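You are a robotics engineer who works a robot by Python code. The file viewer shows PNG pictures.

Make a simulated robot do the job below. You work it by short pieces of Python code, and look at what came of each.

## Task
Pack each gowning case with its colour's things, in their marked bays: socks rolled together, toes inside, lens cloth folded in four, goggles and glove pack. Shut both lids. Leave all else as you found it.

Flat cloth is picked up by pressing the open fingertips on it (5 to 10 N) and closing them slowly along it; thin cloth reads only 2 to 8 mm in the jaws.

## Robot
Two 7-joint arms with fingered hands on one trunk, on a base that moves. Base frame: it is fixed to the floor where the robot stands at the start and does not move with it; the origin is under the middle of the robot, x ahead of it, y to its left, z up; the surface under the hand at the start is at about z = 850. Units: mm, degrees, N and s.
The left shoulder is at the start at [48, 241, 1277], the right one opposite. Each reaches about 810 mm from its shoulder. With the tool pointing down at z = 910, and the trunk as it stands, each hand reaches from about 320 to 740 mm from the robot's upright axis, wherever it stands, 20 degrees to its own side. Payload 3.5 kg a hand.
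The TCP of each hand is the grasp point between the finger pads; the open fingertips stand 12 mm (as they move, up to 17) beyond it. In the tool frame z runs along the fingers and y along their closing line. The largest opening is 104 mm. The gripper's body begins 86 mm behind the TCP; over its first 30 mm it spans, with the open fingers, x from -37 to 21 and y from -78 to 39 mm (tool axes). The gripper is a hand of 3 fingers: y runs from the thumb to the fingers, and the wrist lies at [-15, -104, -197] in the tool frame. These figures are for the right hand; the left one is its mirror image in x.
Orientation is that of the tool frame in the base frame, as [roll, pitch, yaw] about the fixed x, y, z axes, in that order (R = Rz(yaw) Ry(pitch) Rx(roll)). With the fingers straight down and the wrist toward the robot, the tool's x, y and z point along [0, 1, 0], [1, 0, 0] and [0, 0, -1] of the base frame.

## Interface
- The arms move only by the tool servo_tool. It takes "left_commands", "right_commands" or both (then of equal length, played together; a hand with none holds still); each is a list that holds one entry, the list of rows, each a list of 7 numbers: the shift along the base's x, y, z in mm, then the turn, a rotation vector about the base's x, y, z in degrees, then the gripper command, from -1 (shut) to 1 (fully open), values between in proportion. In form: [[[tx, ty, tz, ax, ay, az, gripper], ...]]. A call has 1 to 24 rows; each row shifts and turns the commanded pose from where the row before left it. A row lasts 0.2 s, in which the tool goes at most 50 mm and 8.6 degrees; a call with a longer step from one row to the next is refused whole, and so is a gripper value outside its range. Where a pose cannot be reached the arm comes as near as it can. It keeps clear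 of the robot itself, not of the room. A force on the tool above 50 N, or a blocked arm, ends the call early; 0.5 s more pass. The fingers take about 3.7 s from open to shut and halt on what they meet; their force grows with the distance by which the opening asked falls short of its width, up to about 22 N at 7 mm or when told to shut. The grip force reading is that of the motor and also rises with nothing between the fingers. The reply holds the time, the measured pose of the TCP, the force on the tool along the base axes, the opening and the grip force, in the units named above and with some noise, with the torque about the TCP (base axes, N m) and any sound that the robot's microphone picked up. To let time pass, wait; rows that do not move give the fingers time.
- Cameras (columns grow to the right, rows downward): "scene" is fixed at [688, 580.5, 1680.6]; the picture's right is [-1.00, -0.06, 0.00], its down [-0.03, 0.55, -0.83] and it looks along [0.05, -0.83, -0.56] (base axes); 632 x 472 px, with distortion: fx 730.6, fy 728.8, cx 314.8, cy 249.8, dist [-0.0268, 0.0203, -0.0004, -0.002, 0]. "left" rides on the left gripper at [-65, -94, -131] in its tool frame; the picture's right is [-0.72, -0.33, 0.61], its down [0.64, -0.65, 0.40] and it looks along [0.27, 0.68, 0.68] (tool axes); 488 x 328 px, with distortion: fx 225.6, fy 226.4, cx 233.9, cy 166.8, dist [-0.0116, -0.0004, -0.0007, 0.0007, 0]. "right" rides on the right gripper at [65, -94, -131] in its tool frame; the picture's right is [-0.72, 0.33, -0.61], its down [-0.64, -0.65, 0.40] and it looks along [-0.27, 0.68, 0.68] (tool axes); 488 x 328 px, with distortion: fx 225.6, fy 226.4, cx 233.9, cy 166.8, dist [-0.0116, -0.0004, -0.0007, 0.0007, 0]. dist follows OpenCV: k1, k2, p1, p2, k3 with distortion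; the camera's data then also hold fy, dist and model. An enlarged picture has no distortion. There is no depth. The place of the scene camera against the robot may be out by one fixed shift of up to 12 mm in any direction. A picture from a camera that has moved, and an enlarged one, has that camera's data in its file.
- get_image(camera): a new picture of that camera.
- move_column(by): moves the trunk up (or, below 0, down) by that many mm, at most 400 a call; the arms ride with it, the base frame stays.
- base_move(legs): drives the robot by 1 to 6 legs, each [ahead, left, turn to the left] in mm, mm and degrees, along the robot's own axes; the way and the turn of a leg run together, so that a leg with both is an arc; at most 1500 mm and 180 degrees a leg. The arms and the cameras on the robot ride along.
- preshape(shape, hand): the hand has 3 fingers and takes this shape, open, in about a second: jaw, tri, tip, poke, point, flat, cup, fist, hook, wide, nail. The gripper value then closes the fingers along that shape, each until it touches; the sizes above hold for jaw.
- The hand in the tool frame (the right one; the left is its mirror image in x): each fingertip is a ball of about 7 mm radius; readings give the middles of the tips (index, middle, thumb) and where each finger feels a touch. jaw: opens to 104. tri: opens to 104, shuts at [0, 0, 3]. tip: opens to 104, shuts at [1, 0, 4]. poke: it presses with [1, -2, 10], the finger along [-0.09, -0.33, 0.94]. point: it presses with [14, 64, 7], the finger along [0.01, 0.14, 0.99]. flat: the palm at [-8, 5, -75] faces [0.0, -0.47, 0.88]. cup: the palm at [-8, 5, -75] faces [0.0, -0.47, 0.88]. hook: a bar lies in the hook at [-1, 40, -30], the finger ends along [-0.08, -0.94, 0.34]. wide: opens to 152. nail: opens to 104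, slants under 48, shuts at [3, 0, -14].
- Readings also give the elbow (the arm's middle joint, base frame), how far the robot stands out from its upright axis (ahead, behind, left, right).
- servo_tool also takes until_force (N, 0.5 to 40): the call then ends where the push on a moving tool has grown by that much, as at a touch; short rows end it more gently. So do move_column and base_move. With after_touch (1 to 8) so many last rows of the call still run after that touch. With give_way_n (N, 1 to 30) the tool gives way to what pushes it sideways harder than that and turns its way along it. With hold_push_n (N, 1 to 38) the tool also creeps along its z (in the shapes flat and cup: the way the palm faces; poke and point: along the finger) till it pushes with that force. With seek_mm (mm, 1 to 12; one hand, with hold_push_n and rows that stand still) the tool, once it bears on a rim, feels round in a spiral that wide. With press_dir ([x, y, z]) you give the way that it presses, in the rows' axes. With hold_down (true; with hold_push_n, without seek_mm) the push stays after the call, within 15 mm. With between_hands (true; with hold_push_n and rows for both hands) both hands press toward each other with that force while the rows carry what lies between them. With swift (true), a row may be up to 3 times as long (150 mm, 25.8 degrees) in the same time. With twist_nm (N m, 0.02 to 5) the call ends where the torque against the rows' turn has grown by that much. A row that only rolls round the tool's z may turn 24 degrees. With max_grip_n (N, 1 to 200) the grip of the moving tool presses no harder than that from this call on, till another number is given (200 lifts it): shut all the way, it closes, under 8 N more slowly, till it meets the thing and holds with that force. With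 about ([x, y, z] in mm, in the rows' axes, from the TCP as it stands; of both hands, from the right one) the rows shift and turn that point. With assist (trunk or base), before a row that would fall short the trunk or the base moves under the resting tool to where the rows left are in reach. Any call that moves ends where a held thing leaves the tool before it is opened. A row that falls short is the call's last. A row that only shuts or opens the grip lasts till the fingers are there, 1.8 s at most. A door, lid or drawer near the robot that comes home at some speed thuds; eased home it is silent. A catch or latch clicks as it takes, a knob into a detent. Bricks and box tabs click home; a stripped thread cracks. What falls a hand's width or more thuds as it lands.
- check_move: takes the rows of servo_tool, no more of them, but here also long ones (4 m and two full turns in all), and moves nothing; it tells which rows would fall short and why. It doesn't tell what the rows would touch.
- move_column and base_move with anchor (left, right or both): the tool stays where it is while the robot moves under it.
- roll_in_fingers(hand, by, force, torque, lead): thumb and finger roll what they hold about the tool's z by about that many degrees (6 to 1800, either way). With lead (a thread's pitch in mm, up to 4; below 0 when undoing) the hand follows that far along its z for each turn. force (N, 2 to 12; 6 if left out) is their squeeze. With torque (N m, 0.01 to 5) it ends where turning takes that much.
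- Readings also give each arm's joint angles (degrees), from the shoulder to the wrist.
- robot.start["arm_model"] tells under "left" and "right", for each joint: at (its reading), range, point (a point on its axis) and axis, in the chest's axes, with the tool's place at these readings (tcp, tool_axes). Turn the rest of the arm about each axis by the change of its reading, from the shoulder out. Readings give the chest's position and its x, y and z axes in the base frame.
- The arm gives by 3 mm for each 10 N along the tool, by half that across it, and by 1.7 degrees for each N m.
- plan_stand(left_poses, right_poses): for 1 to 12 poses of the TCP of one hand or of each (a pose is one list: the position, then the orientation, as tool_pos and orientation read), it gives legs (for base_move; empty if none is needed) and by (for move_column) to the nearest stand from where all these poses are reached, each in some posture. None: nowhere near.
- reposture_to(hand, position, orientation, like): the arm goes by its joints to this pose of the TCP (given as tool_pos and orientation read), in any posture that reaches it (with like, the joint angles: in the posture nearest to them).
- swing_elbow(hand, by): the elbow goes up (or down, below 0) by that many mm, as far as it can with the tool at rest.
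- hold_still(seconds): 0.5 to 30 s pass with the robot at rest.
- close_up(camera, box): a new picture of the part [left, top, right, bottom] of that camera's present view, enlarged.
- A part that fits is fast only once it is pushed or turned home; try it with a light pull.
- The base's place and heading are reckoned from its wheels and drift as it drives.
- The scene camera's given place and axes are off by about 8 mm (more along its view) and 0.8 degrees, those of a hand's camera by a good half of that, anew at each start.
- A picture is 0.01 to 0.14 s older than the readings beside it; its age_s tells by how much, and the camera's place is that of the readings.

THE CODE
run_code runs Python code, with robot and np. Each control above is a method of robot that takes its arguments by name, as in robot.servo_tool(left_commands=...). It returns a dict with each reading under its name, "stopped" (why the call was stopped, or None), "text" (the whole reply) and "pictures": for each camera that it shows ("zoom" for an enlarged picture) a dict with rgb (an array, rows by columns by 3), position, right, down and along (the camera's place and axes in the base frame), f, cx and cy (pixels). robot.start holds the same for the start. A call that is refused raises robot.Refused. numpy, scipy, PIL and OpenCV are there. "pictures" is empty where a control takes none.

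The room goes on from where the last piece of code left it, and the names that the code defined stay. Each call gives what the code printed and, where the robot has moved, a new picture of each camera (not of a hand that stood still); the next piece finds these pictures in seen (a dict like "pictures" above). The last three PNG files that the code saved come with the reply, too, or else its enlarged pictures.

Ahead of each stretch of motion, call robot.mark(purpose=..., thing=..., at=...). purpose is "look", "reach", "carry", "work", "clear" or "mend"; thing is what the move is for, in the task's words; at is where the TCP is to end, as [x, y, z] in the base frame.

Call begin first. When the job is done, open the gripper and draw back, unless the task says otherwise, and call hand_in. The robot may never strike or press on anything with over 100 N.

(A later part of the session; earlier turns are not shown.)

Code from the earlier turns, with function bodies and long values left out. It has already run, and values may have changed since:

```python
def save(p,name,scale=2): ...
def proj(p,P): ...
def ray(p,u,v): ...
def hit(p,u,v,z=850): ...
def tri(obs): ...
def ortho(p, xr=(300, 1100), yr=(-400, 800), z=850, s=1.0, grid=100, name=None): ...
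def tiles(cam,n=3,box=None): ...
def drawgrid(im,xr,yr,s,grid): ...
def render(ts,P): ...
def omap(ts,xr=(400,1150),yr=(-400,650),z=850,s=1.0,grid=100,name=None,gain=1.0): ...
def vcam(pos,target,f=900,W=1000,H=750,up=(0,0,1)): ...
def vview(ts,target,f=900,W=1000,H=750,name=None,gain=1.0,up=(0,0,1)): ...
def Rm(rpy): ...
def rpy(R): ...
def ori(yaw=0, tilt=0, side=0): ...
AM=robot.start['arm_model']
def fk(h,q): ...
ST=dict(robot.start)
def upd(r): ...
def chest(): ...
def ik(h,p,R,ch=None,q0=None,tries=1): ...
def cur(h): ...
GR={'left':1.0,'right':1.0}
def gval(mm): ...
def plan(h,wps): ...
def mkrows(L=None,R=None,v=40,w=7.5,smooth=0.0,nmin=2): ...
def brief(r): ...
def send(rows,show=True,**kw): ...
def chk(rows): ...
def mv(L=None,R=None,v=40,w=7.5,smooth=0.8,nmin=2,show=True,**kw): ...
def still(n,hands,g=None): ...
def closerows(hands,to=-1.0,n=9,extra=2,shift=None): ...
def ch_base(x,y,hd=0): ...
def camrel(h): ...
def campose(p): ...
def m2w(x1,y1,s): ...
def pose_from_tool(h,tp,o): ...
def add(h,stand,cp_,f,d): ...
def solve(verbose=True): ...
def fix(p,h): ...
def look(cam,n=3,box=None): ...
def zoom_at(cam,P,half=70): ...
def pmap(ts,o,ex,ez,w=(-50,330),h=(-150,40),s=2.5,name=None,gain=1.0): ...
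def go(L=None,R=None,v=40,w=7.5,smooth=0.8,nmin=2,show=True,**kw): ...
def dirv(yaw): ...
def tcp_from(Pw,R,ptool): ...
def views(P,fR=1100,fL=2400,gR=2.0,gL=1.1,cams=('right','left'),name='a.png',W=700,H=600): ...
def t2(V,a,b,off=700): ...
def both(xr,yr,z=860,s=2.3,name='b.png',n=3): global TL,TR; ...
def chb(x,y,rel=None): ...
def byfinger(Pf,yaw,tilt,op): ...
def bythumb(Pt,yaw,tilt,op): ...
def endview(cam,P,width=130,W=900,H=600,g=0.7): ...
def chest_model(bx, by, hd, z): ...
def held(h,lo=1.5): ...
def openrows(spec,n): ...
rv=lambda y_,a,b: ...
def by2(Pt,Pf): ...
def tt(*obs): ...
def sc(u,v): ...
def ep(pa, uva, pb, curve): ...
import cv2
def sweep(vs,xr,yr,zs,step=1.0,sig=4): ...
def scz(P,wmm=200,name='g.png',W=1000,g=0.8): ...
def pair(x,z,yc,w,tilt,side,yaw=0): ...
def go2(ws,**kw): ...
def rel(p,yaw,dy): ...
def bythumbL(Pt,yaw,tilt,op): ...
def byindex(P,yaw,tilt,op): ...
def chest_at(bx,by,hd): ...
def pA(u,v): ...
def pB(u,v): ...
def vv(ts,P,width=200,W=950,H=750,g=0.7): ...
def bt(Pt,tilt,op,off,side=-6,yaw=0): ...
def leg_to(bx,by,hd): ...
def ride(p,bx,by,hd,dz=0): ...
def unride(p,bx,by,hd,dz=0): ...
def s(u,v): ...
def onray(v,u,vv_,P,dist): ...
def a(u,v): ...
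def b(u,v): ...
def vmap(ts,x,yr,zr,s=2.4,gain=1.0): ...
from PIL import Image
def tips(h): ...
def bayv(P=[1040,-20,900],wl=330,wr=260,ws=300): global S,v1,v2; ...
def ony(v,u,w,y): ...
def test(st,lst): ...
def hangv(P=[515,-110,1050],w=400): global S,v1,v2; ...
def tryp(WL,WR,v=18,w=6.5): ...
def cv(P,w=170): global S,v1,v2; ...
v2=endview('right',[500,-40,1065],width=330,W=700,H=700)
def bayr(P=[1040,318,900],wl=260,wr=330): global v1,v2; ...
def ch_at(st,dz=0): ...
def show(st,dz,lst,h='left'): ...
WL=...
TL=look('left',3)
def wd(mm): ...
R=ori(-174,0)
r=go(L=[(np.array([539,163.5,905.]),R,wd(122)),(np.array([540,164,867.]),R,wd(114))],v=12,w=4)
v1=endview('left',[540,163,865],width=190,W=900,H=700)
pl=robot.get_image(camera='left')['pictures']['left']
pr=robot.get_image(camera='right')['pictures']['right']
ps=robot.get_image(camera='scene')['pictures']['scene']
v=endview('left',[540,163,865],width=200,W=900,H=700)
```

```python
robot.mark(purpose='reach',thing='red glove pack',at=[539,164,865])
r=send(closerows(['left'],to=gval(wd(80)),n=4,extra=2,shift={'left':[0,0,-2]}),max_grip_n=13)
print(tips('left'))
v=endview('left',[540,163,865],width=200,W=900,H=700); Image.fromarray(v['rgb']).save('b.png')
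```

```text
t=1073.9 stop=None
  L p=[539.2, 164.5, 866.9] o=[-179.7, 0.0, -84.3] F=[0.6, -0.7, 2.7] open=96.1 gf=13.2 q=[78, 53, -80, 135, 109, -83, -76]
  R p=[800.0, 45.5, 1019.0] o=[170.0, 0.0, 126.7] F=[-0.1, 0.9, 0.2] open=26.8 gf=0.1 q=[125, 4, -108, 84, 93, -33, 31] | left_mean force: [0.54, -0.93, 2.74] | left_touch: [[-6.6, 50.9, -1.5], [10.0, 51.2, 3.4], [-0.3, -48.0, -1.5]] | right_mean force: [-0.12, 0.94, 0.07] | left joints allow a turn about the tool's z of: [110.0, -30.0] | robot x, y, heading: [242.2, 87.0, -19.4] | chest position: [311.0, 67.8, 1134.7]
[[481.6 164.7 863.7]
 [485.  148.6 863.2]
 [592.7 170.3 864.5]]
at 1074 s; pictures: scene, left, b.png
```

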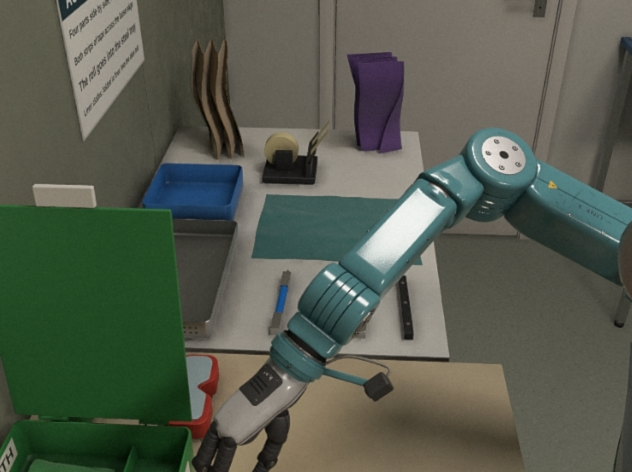

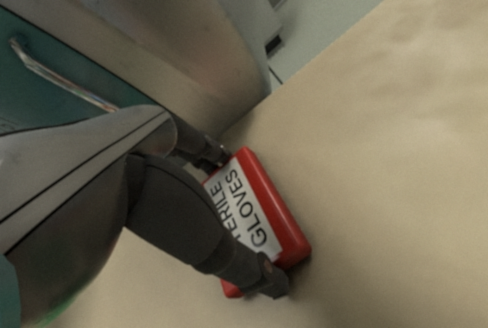

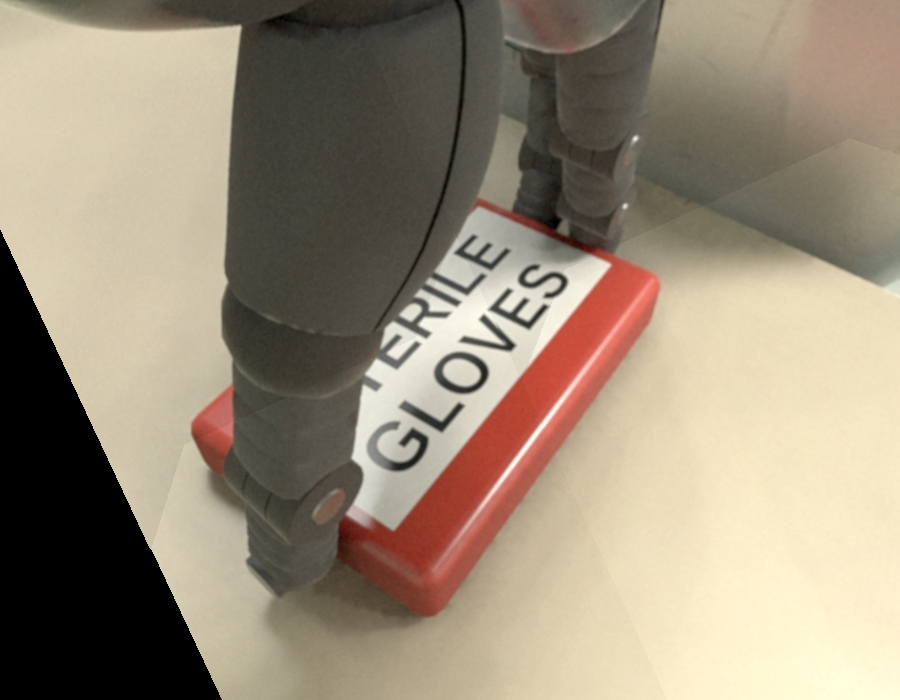

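```python
W=[([546,168,905],ori(-172,0),None),([620,215,960],ori(-150,0),None),([790,290,975],ori(-112,0),None),([933,322,962],ori(-90,0),None)]
tryp(W,None,v=30,w=6.5)
tryp(W+[([935,320,870],ori(-90,0),None)],None,v=30,w=6.5)
```

```text
17 every row is in reach
20 every row is in reach
at 1074 s; pictures: scene
```

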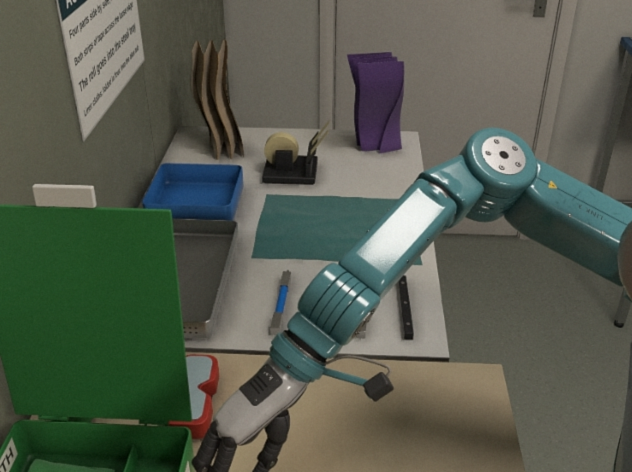

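```python
robot.mark(purpose='carry',thing='red glove pack',at=[935,320,870])
r=go(L=W,v=30,w=6.5)
print(tips('left'))
bayr([935,322,920],wl=300,wr=300)
```

```text
t=1078.5 stop=None
  L p=[933.3, 322.9, 960.4] o=[179.7, -0.2, 0.0] F=[0.3, -0.8, -0.7] open=93.9 gf=13.0 q=[95, 54, -69, 45, 113, -91, -77]
  R p=[800.1, 45.4, 1019.0] o=[170.0, 0.0, 126.7] F=[-0.3, 0.8, -0.3] open=26.8 gf=0.1 q=[125, 4, -108, 84, 93, -33, 31] | left_touch: [[-5.9, 51.1, -0.4], [10.7, 50.6, 4.4], [-0.2, -48.5, -1.1]] | left joints allow a turn about the tool's z of: [10.0, -220.0] | robot x, y, heading: [242.2, 87.0, -19.4] | chest position: [311.2, 67.7, 1134.4]
[[927.1 266.7 956. ]
 [943.7 267.4 957.3]
 [934.7 376.5 957.2]]
at 1078 s; pictures: scene, left, a.png
```

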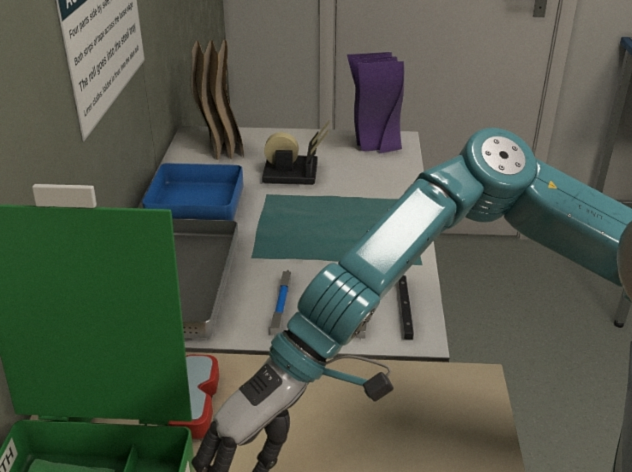

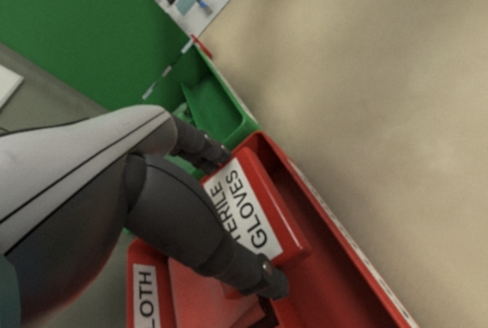

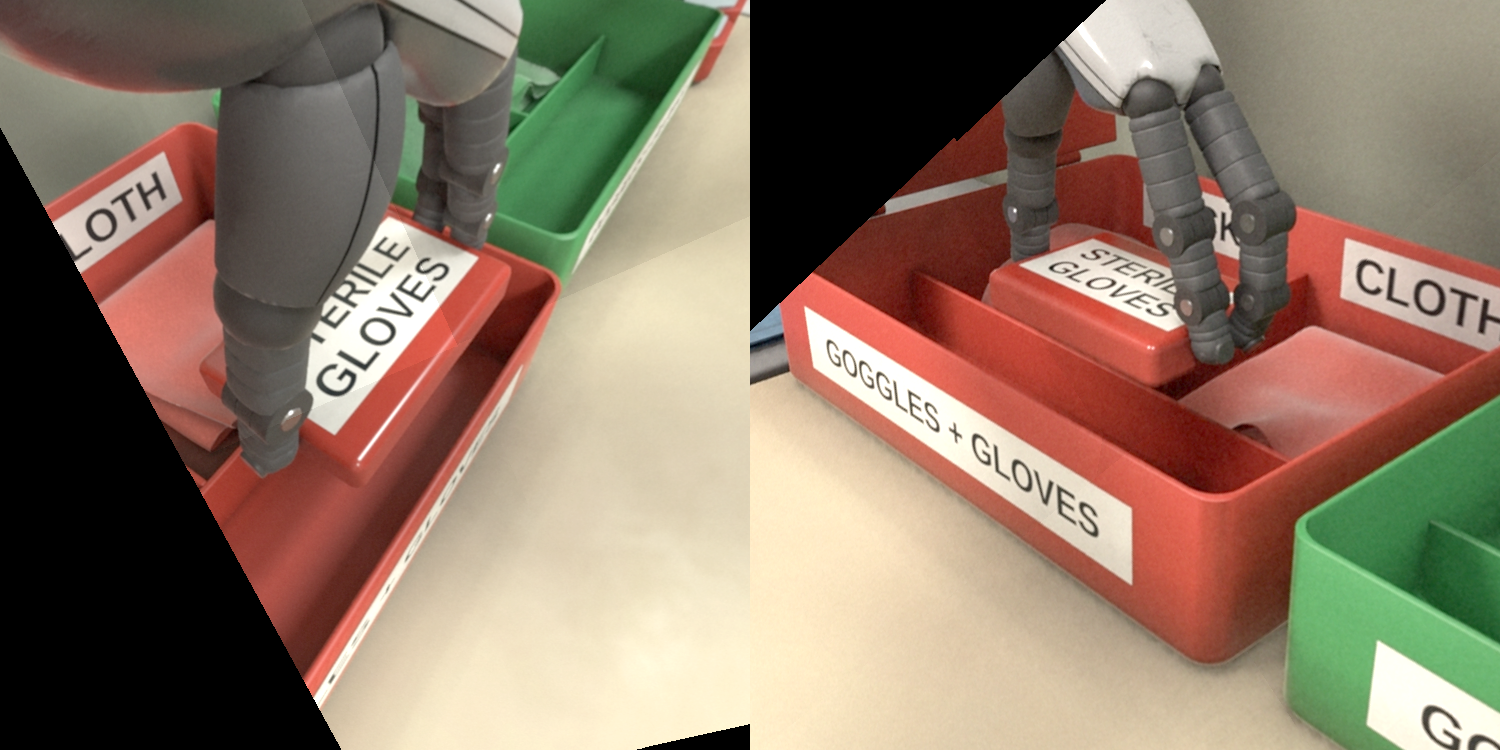

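```python
print('label corners')
print(tt((v1,335,434),(v2,1018-750,263)))
print(tt((v1,478,256),(v2,1168-750,330)))
print('pack corner', tt((v1,357,468),(v2,992-750,273)), tt((v1,508,268),(v2,1155-750,351)))
for nm,uv in [('rimF',(311,680)),('rimF',(440,480)),('rimF',(555,295)),('rimR',(540,265)),('rimR',(400,208))]:
    print(nm,hit(v1,*uv,925).round(1))
for nm,uv in [('div',(205,487)),('div',(235,455))]: print(nm,hit(v1,*uv,890).round(1))
for nm,uv in [('rimF',(830,282)),('rimF',(1000,385)),('rimF',(1185,487)),('rimR',(1250,482)),('rimR',(1440,378))]:
    print('R',nm,hit(v2,uv[0]-750,uv[1],925).round(1))
for nm,uv in [('div',(920,270)),('div',(1180,403)),('div',(1280,460))]: print('R',nm,hit(v2,uv[0]-750,uv[1],890).round(1))
print('back corner',hit(v1,203,362,965).round(1), hit(v1,357,468,965).round(1), hit(v1,508,268,965).round(1))
```

```text
label corners
([918.1, 367.2, 959.1], array([0., 0.]))
([918.0, 280.7, 960.1], array([0.1, 0.1]))
pack corner ([907.8, 371.1, 956.4], array([0.1, 0.1])) ([907.4, 276.4, 956.9], array([0.2, 0.2]))
rimF [890.8 418.6 925. ]
rimF [890.6 348.2 925. ]
rimF [891.9 246.  925. ]
rimR [904.8 232.4 925. ]
rimR [979.5 233.9 925. ]
div [973.  390.2 890. ]
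div [972.7 372.7 890. ]
R rimF [889.2 474.9 925. ]
R rimF [887.6 341.1 925. ]
R rimF [890.5 243.5 925. ]
R rimR [908.5 231.1 925. ]
R rimR [1017.7  231.   925. ]
R div [972.3 532.8 890. ]
R div [973.3 328.5 890. ]
R div [970.2 268.5 890. ]
back corner [962.7 372.2 965. ] [905.3 374.1 965. ] [905.  285.4 965. ]
at 1078 s; pictures: none, as the robot has not moved
```

```python
r=go(L=[([929.5,320,925],ori(-90,0),None),([929,319,884],ori(-90,0),None)],v=20,w=6.5)
if not r['stopped']:
    r=go(L=[([929,319,868],ori(-90,0),None)],v=4,until_force=3.5)
print(tips('left'))
bayr([935,322,880],wl=300,wr=300)
```

```text
t=1079.8 stop=None
  L p=[929.2, 319.3, 884.3] o=[-179.9, -0.2, 0.0] F=[0.4, -1.4, -0.3] open=93.5 gf=12.9 q=[86, 55, -72, 48, 116, -82, -82]
  R p=[800.0, 45.5, 1019.1] o=[170.0, 0.0, 126.7] F=[-0.4, 1.1, -0.6] open=26.8 gf=0.0 q=[125, 4, -108, 84, 93, -33, 31] | left_touch: [[-5.9, 49.3, -0.9], [10.7, 49.9, 3.6], [-0.6, -49.1, -1.2]] | left joints allow a turn about the tool's z of: [10.0, -220.0] | robot x, y, heading: [242.2, 87.0, -19.4] | chest position: [311.2, 67.8, 1134.5]
t=1081.8 stop=stopped in row 6 (left hand): the force on the tool changed by as much as was asked; the commanded pose now lies on the row's line, as far along as the tool got
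  L p=[929.3, 318.1, 870.6] o=[180.0, 0.3, 0.0] F=[0.9, -1.0, 0.7] open=93.5 gf=12.7 q=[85, 54, -71, 46, 116, -82, -83]
  R p=[799.9, 45.5, 1019.0] o=[170.0, 0.0, 126.7] F=[-0.1, 0.7, -0.5] open=26.8 gf=0.0 q=[125, 4, -108, 84, 93, -33, 31] | left_touch: [[-6.0, 49.9, -0.7], [11.1, 50.3, 3.8], [-0.2, -48.9, -1.2]] | left joints allow a turn about the tool's z of: [10.0, -220.0] | robot x, y, heading: [242.2, 87.0, -19.4] | chest position: [311.0, 67.7, 1134.4] | stopped in row 6 (left hand): the force on the tool changed by as much as was asked; the commanded pose now lies on the row's line, as far along as the tool got
[[923.1 261.9 865.9]
 [940.5 263.4 866.5]
 [928.7 372.2 868.5]]
at 1082 s; pictures: scene, left, a.png
```

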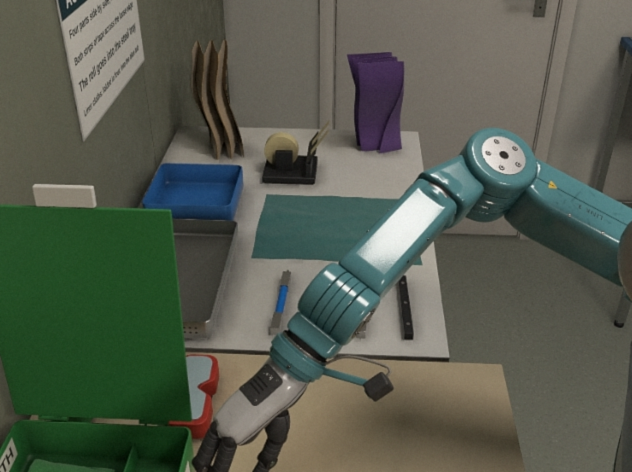

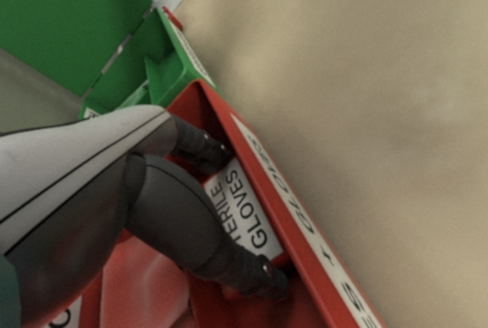

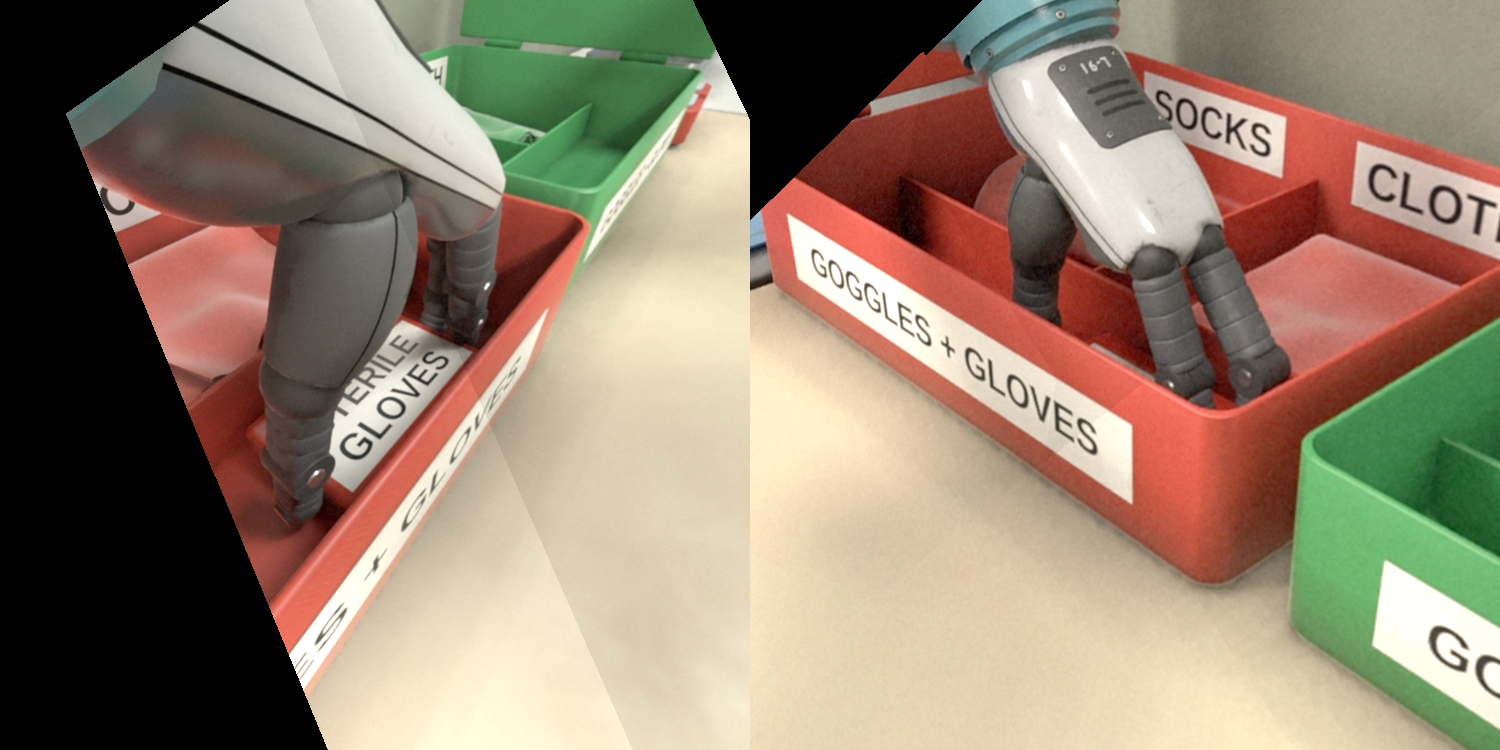

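```python
for dz in (0,50,90):
    show((242.2,87,-19.4),dz,[('pick -45',[528,441,867],ori(-45,0)),('pick -45 side+15',[528,441,867],ori(-45,0,15)),('pick -45 side-15',[528,441,867],ori(-45,0,-15)),('above',[535,435,920],ori(-45,0)),
     ('pick -225',[528,441,867],ori(135,0)),('place',[935,122,870],ori(-90,0)),('place above',[935,122,962],ori(-90,0))],'left')
print(AM['left']['range'])
```

```text
stand (242.2, 87, -19.4) 0
    pick -45 0.0 [-51. 142. -78. 140. -96. -89. 161.] [ 665.  418. 1228.]
    pick -45 side+15 23.6 [150.  48.  92. 141.  84.  80. -36.] [ 603.  477. 1267.]
    pick -45 side-15 0.0 [  75.  144. -106.  130.  140.  -44.  -73.] [ 280.  545. 1225.]
    above 5.9 [ 113.   29.   93.  141. -101. -112.  163.] [ 696.  370. 1183.]
    pick -225 29.0 [  73.  103.  -85.  141.   91. -108. -164.] [ 478.  582. 1151.]
    place 0.0 [ 88.  37. -75.  51. 110. -70. -64.] [ 701.  353. 1079.]
    place above 0.0 [ 97.  37. -74.  53. 110. -78. -57.] [ 705.  355. 1122.]
stand (242.2, 87, -19.4) 50
    pick -45 0.0 [  78.  142. -117.  137.  119.  -23.  -70.] [ 262.  556. 1254.]
    pick -45 side+15 11.7 [  57.  136. -121.  141.   78.   14.  -40.] [ 326.  560. 1309.]
    pick -45 side-15 0.0 [  81.  136. -115.  126.  133.  -38.  -71.] [ 288.  572. 1236.]
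    above 1.0 [  25.  141.  -94.  141. -128.  -27. -169.] [ 413.  512. 1390.]
    pick -225 7.5 [  65.   97.  -89.  141.   80. -100. -158.] [ 488.  581. 1186.]
    place 0.0 [ 85.  28. -75.  34. 112. -69. -75.] [ 688.  314. 1111.]
    place above 0.0 [ 94.  32. -75.  43. 111. -75. -65.] [ 692.  335. 1153.]
stand (242.2, 87, -19.4) 90
    pick -45 0.0 [  77.  132. -124.  132.  122.  -13.  -74.] [ 296.  583. 1280.]
    pick -45 side+15 0.0 [  68.  129. -129.  140.  124.   14.  -89.] [ 317.  583. 1300.]
    pick -45 side-15 0.0 [  83.  128. -123.  122.  135.  -31.  -75.] [ 311.  590. 1257.]
    above 0.0 [  75.  139. -112.  138.  118.  -20.  -63.] [ 270.  567. 1305.]
    pick -225 0.0 [  63.   91.  -93.  137.   74.  -96. -156.] [ 496.  578. 1206.]
    place 7.4 [ 84.  17. -74.  11. 114. -70. -88.] [ 671.  261. 1142.]
    place above 0.0 [ 91.  25. -75.  28. 112. -75. -74.] [ 681.  301. 1180.]
[[-66.0, 170.0], [-23.0, 147.0], [-147.0, 147.0], [2.0, 144.0], [-164.0, 164.0], [-115.0, 115.0], [-172.0, 172.0]]
at 1082 s; pictures: none, as the robot has not moved
```

```python
for sd in (0,-6,-10,-15):
    W=[([929,319,955],ori(-90,0),None),([850,350,975],ori(-82,0),None),([650,430,950],ori(-58,0,sd*0.7),None),([545,441,905],ori(-46,0,sd),None),([528,441,867],ori(-45,0,sd),None)]
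    print(sd); tryp(W,None,v=30)
    W2=W+[([545,441,905],ori(-46,0,sd),None),([700,330,965],ori(-65,0,sd),None),([935,122,962],ori(-90,0,sd),None),([935,122,870],ori(-90,0,sd),None)]
    tryp(W2,None,v=30)
```

```text
0
20 every row is in reach
41 left hand would fall short: row 21 (row 21: joint 1, 2 at its end (1 is at the shoulder); short by 16.0 mm and 0.0 degrees; another posture of the arm reaches the last pose; with assist the robot looks for a place from which the rows are in reach)
-6
20 every row is in reach
41 every row is in reach
-10
20 every row is in reach
41 every row is in reach
-15
20 every row is in reach
41 left hand would fall short: row 19, 20, 21 (row 19: the arm is stretched; short by 10.0 mm and 1.0 degrees; the last pose is in reach with the trunk moved by -150.0 mm; with assist the robot looks for a place from which the rows are in reach)
at 1082 s; pictures: scene
```

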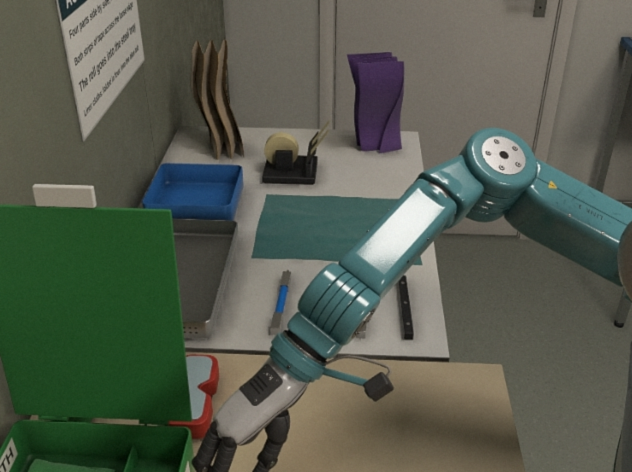

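```python
robot.mark(purpose='clear',thing='red glove pack',at=[929,319,955])
r=send({'left':[[0,0.5,0.3,0,0,0,gval(wd(104))],[0,0.5,0.3,0,0,0,gval(wd(104))],[0,0,1,0,0,0,gval(wd(104))]]})
print(tips('left'))
if ST['left_opening']>100:
    r=go(L=[([929,321,900],ori(-90,0),None),([926,324,955],ori(-90,0),None)],v=25)
bayr([935,322,880],wl=300,wr=300)
```

```text
t=1083.6 stop=None
  L p=[928.2, 319.1, 871.6] o=[-179.9, 0.3, 0.0] F=[0.7, -1.0, -0.4] open=97.5 gf=0.1 q=[85, 55, -71, 46, 116, -82, -83]
  R p=[800.0, 45.5, 1019.1] o=[170.0, 0.0, 126.7] F=[0.0, 0.9, -0.4] open=26.8 gf=0.1 q=[125, 4, -108, 84, 93, -33, 31] | left joints allow a turn about the tool's z of: [10.0, -220.0] | robot x, y, heading: [242.2, 87.0, -19.4] | chest position: [311.1, 67.7, 1134.5]
[[922.6 260.2 869.2]
 [938.9 260.2 867.7]
 [928.7 377.8 870.2]]
at 1085 s; pictures: scene, left, a.png
```

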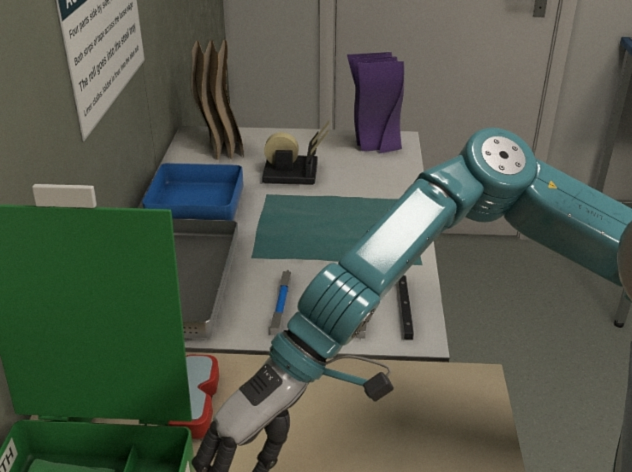

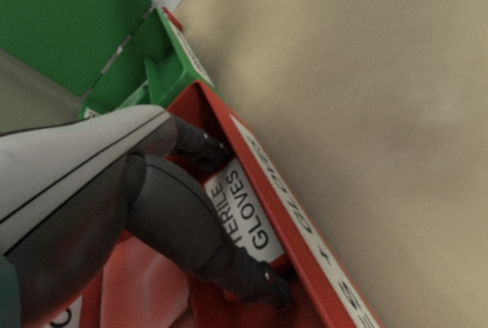

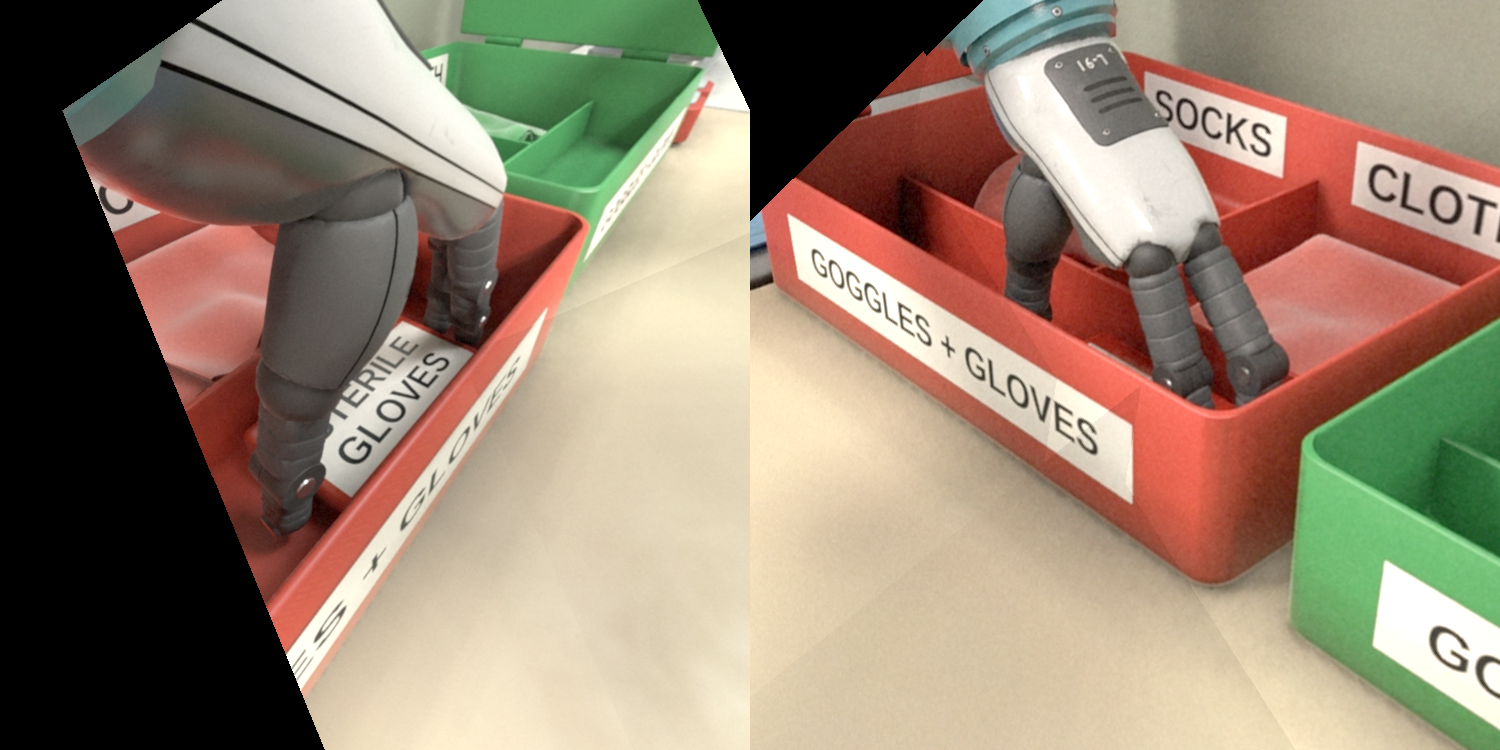

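```python
W=[([929,320,895],ori(-90,0),None),([927,324,955],ori(-90,0),None),([850,350,975],ori(-82,0),wd(110)),([660,425,950],ori(-58,0,-6),wd(120)),([556,440,912],ori(-46,0,-8),wd(120))]
robot.mark(purpose='reach',thing='green glove pack',at=[528,441,867])
r=go(L=W,v=30,w=6)
print(tips('left'))
TL=look('left',3)
Image.fromarray(omap(TL,xr=(430,680),yr=(320,570),z=866,s=3.2,grid=50)).save('b.png')
```

```text
t=1089.1 stop=None
  L p=[556.9, 440.5, 911.5] o=[-180.0, 8.1, 44.0] F=[0.3, -0.9, -0.2] open=115.6 gf=0.0 q=[53, 146, -91, 134, 163, -35, -92]
  R p=[799.8, 45.7, 1019.1] o=[170.0, 0.0, 126.8] F=[-0.5, 2.1, -0.7] open=26.8 gf=0.1 q=[125, 4, -108, 84, 93, -33, 31] | left joints allow a turn about the tool's z of: [180.0, 0.0] | robot x, y, heading: [242.2, 87.0, -19.4] | chest position: [310.9, 67.8, 1134.7]
[[599.5 388.1 913.1]
 [610.8 399.1 909.7]
 [510.9 489.  914.2]]
at 1089 s; pictures: scene, left, b.png
```

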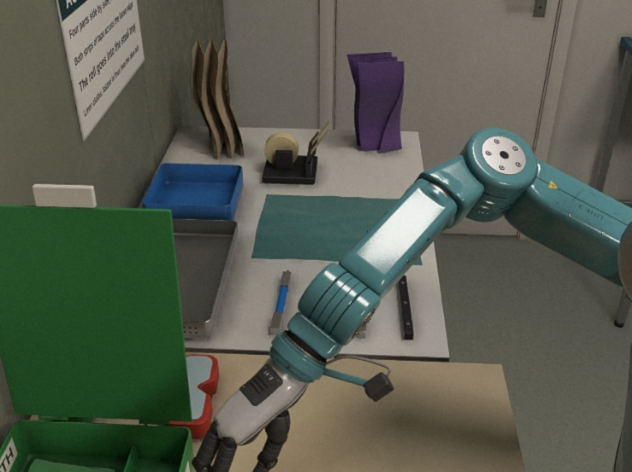

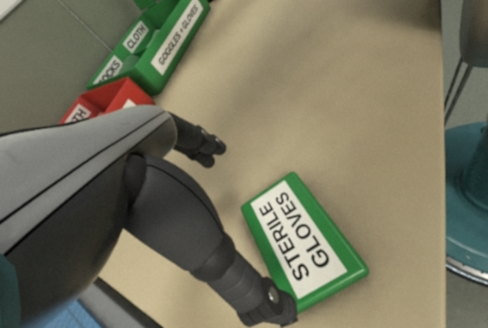

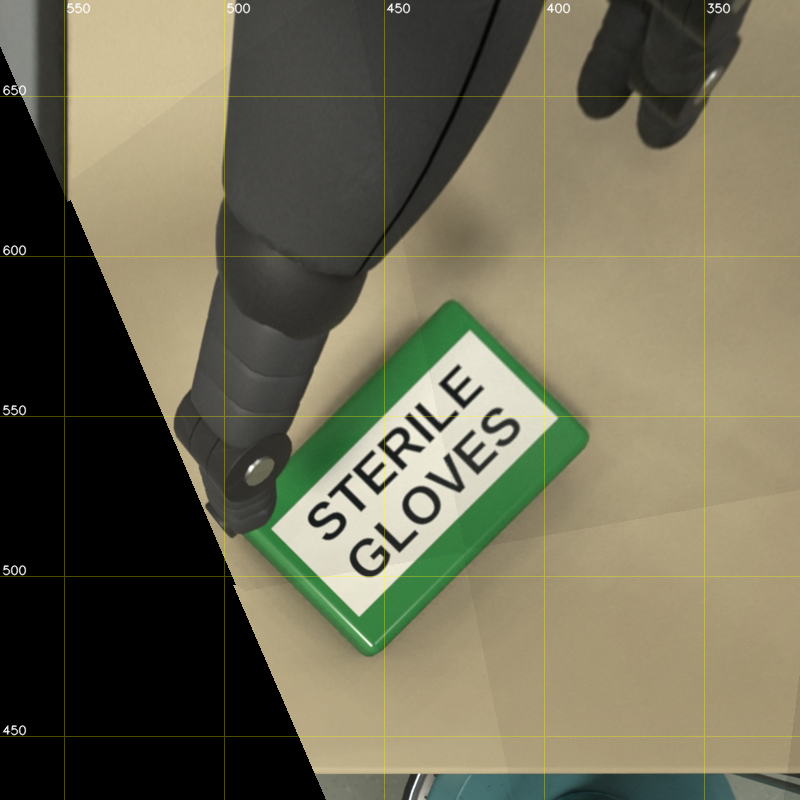

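```python
W=[([536,439.5,888],ori(-45,0,-8),None),([530,439.5,867],ori(-45,0,-8),None)]
tryp(W,None,v=12)
r=go(L=W,v=10,w=6,until_force=5)
print(tips('left'))
v=endview('left',[531,440,865],width=200,W=900,H=700); Image.fromarray(v['rgb']).save('b.png')
```

```text
6 every row is in reach
t=1091.7 stop=None
  L p=[529.8, 438.8, 867.6] o=[179.9, 8.1, 45.0] F=[0.7, -1.1, -0.2] open=115.6 gf=0.0 q=[61, 144, -104, 135, 154, -30, -92]
  R p=[800.1, 45.3, 1019.3] o=[169.9, 0.0, 126.7] F=[-0.5, 1.1, -0.5] open=26.8 gf=0.0 q=[125, 4, -108, 84, 93, -33, 31] | left joints allow a turn about the tool's z of: [170.0, -10.0] | robot x, y, heading: [242.2, 87.0, -19.4] | chest position: [311.2, 67.6, 1134.3]
[[573.3 387.2 869.3]
 [584.4 398.4 865.9]
 [482.9 486.5 870.2]]
at 1092 s; pictures: scene, left, b.png
```

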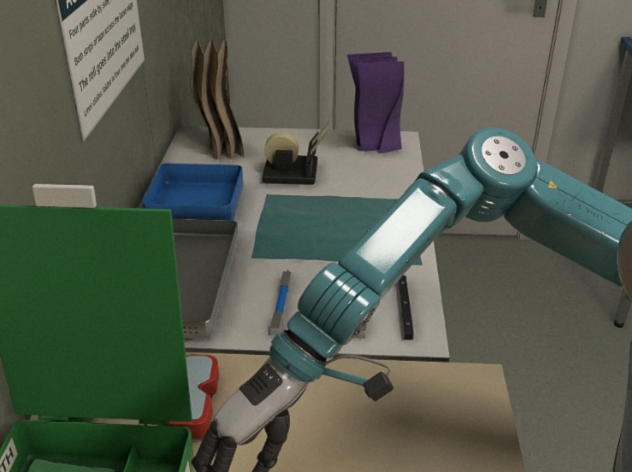

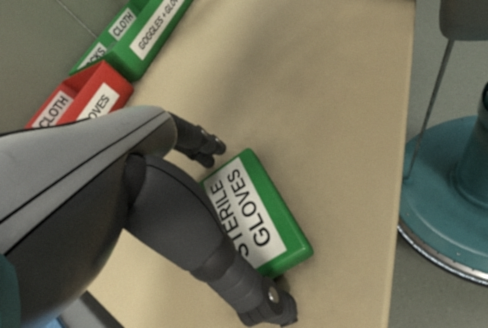

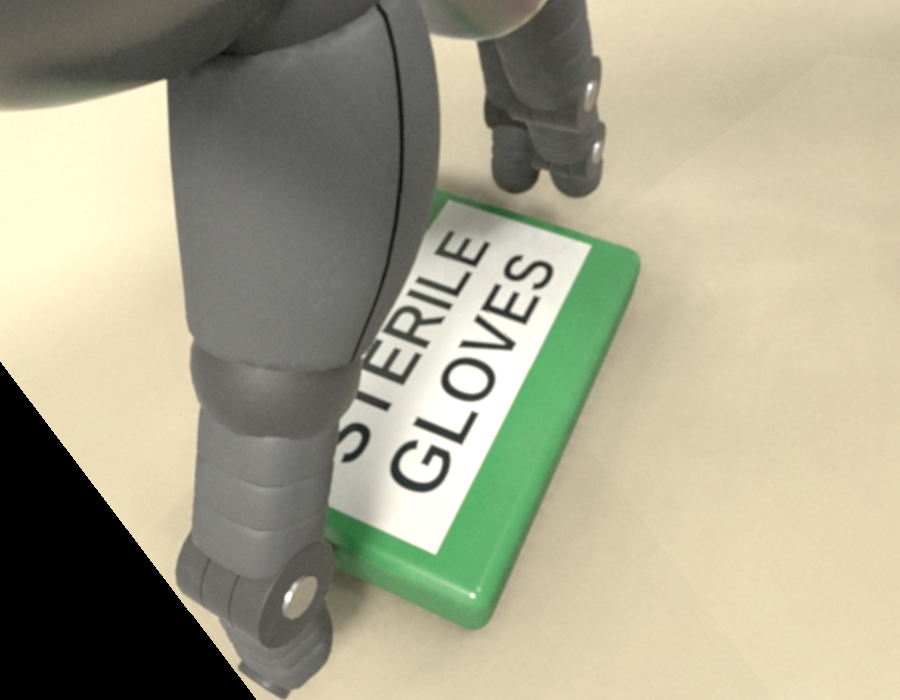

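```python
r=send(closerows(['left'],to=gval(wd(80)),n=4,extra=2,shift={'left':[0,0,-1.5]}),max_grip_n=13)
print(tips('left'))
v=endview('left',[531,440,865],width=200,W=900,H=700); Image.fromarray(v['rgb']).save('b.png')
W=[([542,436,890],ori(-46,0,-8),None),([600,400,930],ori(-55,0,-8),None),([760,270,970],ori(-75,0,-8),None),([935,124,964],ori(-90,0,-8),None)]
tryp(W,None,v=30)
```

```text
t=1094.1 stop=None
  L p=[529.9, 439.5, 868.0] o=[-179.6, 8.0, 45.0] F=[0.8, -0.3, 5.8] open=92.0 gf=13.4 q=[62, 145, -104, 135, 150, -31, -88]
  R p=[799.9, 45.2, 1019.0] o=[170.0, 0.0, 126.7] F=[-0.2, 1.3, -0.3] open=26.8 gf=0.0 q=[125, 4, -108, 84, 93, -33, 31] | left_mean force: [0.84, -0.42, 5.79] | left_touch: [[-6.6, 47.0, 1.3], [10.5, 47.0, 4.4], [0.1, -52.0, 0.3]] | right_mean force: [-0.3, 1.36, -0.16] | left joints allow a turn about the tool's z of: [170.0, -10.0] | robot x, y, heading: [242.2, 87.0, -19.4] | chest position: [311.0, 67.5, 1134.7]
[[561.1 399.3 864.9]
 [574.3 408.9 862.2]
 [488.7 479.8 867.2]]
20 every row is in reach
at 1094 s; pictures: scene, left, b.png
```

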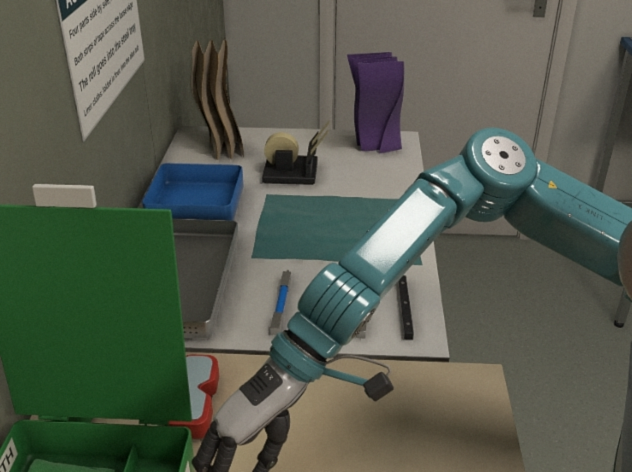

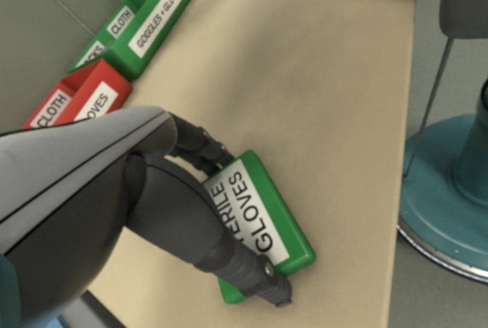

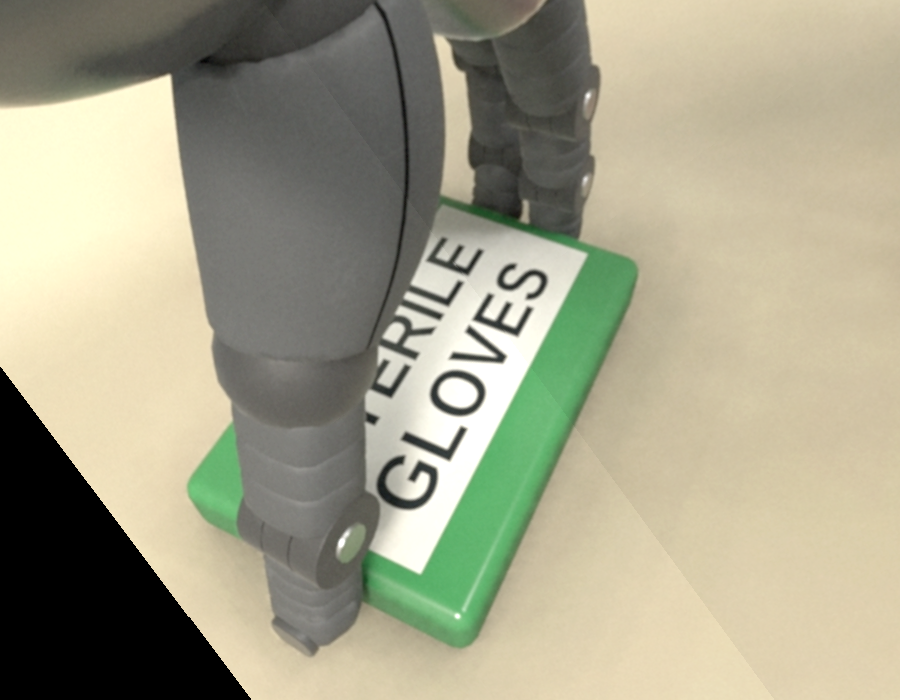

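```python
robot.mark(purpose='carry',thing='green glove pack',at=[936,124,871])
r=go(L=W,v=30,w=6)
print(tips('left'))
bayr([938,124,920],wl=300,wr=300)
```

```text
t=1098.6 stop=None
  L p=[935.2, 123.0, 961.2] o=[179.5, 7.9, 0.4] F=[0.0, -0.8, -0.4] open=93.8 gf=12.6 q=[91, 25, -45, 35, 88, -94, -60]
  R p=[800.1, 45.5, 1019.0] o=[170.0, 0.0, 126.8] F=[-0.5, 1.6, -0.4] open=26.8 gf=0.1 q=[125, 4, -108, 84, 93, -33, 31] | left_touch: [[-5.8, 45.0, 2.0], [11.2, 47.1, 5.1], [-0.2, -52.7, 2.0]] | left joints allow a turn about the tool's z of: [0.0, -170.0] | robot x, y, heading: [242.2, 87.0, -19.4] | chest position: [311.1, 67.8, 1134.6]
[[929.2  72.9 958.1]
 [945.   70.7 954.7]
 [934.1 180.6 959.5]]
at 1099 s; pictures: scene, left, a.png
```

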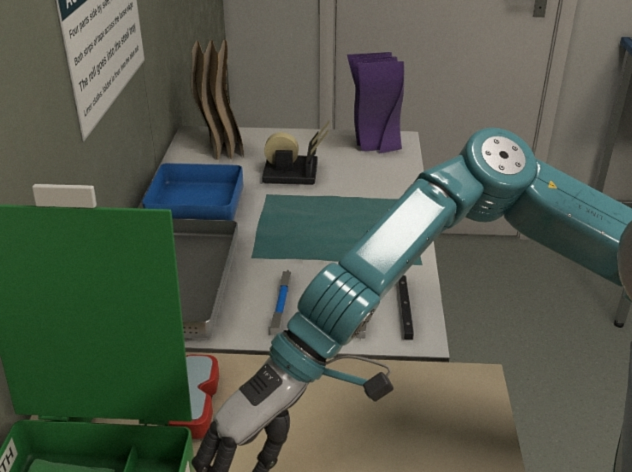

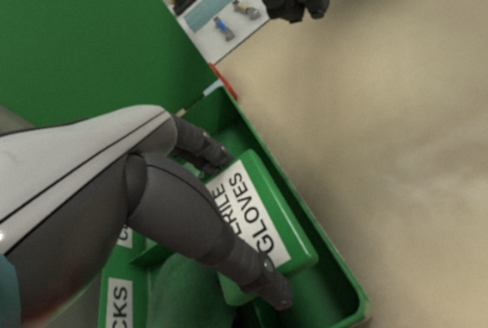

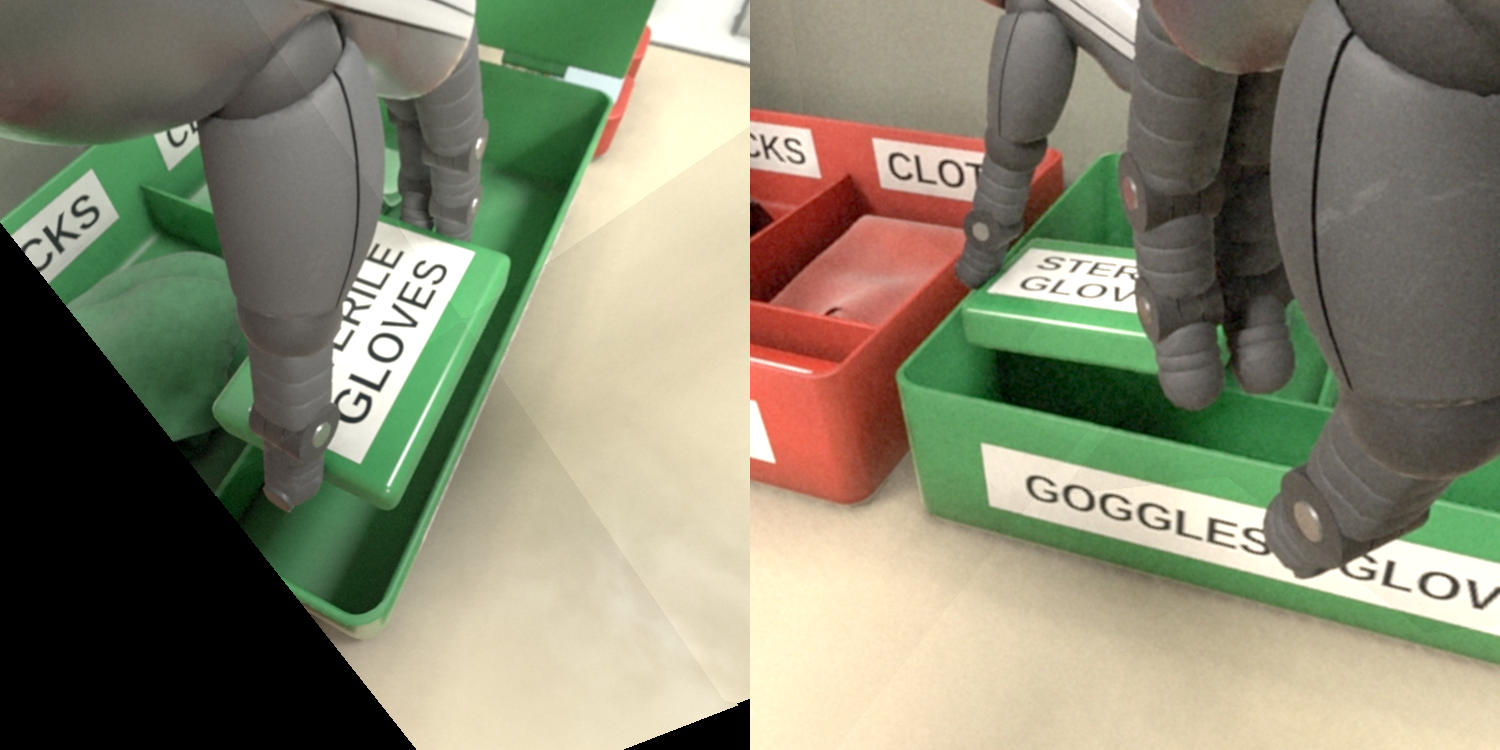

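```python
lab=tt((v1,360,463),(v2,987-750,292)); print('label',lab)
z=lab[0][2]
print(hit(v1,360,463,z).round(1),hit(v1,475,252,z).round(1))
print('pack',hit(v1,392,503,z-5).round(1),hit(v1,509,262,z-5).round(1),hit(v1,214,405,z-5).round(1))
for nm,uv in [('rimF',(392,590)),('rimF',(480,395)),('rimF',(600,135)),('rimL',(345,616)),('rimL',(290,585)),('rimR',(590,90)),('rimR',(490,62))]:
    print(nm,hit(v1,*uv,925).round(1))
for nm,uv in [('div',(222,490)),('div',(250,447))]: print(nm,hit(v1,*uv,890).round(1))
for nm,uv in [('rimF',(925,390)),('rimF',(1260,462)),('rimF',(1480,512)),('rimL',(912,355)),('rimL',(1090,170))]:
    print('R',nm,hit(v2,uv[0]-750,uv[1],925).round(1))
for nm,uv in [('div',(1000,352)),('div',(1150,375)),('div',(1325,408))]: print('R',nm,hit(v2,uv[0]-750,uv[1],890).round(1))
```

```text
label ([918.4, 172.0, 959.6], array([0.6, 0.6]))
[918.  172.4 959.6] [918.6  82.5 959.6]
pack [905.6 177.1 954.6] [906.6  76.6 954.6] [968.2 174.6 954.6]
rimF [896.7 193.4 925. ]
rimF [897.1 116.4 925. ]
rimF [896.8 -63.1 925. ]
rimL [906.2 206.4 925. ]
rimL [925.7 206.5 925. ]
rimR [ 912.7 -102.7  925. ]
rimR [ 975.2 -104.5  925. ]
div [977.3 186.1 890. ]
div [977.8 164.9 890. ]
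R rimF [896.9 190.4 925. ]
R rimF [899.5  60.9 925. ]
R rimF [899.7 -11.2 925. ]
R rimL [915.6 207.1 925. ]
R rimL [1110.8  206.7  925. ]
R div [973.9 199.7 890. ]
R div [980.3 126.9 890. ]
R div [982.8  47.6 890. ]
at 1099 s; pictures: none, as the robot has not moved
```

```python
r=go(L=[([935.5,122.5,925],ori(-90,0,-8),None),([935.5,122,884],ori(-90,0,-8),None)],v=20,w=6.5,show=False)
print(r['stopped'],r['left_force'],r['left_tool_pos'])
if not r['stopped']:
    r=go(L=[([935.5,122,867],ori(-90,0,-8),None)],v=4,until_force=3.5)
print(tips('left'))
bayr([938,124,880],wl=300,wr=300)
```

```text
None [1.1, -1.0, -0.6] [935.2, 122.9, 884.3]
t=1101.8 stop=stopped in row 6 (left hand): the force on the tool changed by as much as was asked; the commanded pose now lies on the row's line, as far along as the tool got
  L p=[935.6, 121.6, 872.1] o=[-179.8, 8.2, 0.0] F=[1.0, -0.7, 1.9] open=91.8 gf=13.2 q=[84, 22, -44, 28, 86, -88, -69]
  R p=[799.9, 45.5, 1019.1] o=[170.0, 0.0, 126.7] F=[-0.4, 2.1, -0.5] open=26.8 gf=0.1 q=[125, 4, -108, 84, 93, -33, 31] | left_touch: [[-6.7, 45.5, 2.2], [11.6, 45.8, 3.2], [-0.5, -52.9, 1.2]] | left joints allow a turn about the tool's z of: [0.0, -110.0] | robot x, y, heading: [242.2, 87.0, -19.4] | chest position: [310.9, 67.8, 1134.7] | stopped in row 6 (left hand): the force on the tool changed by as much as was asked; the commanded pose now lies on the row's line, as far along as the tool got
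[[929.1  71.6 868.4]
 [946.4  69.9 866.2]
 [935.3 181.  870.4]]
at 1102 s; pictures: scene, left, a.png
```

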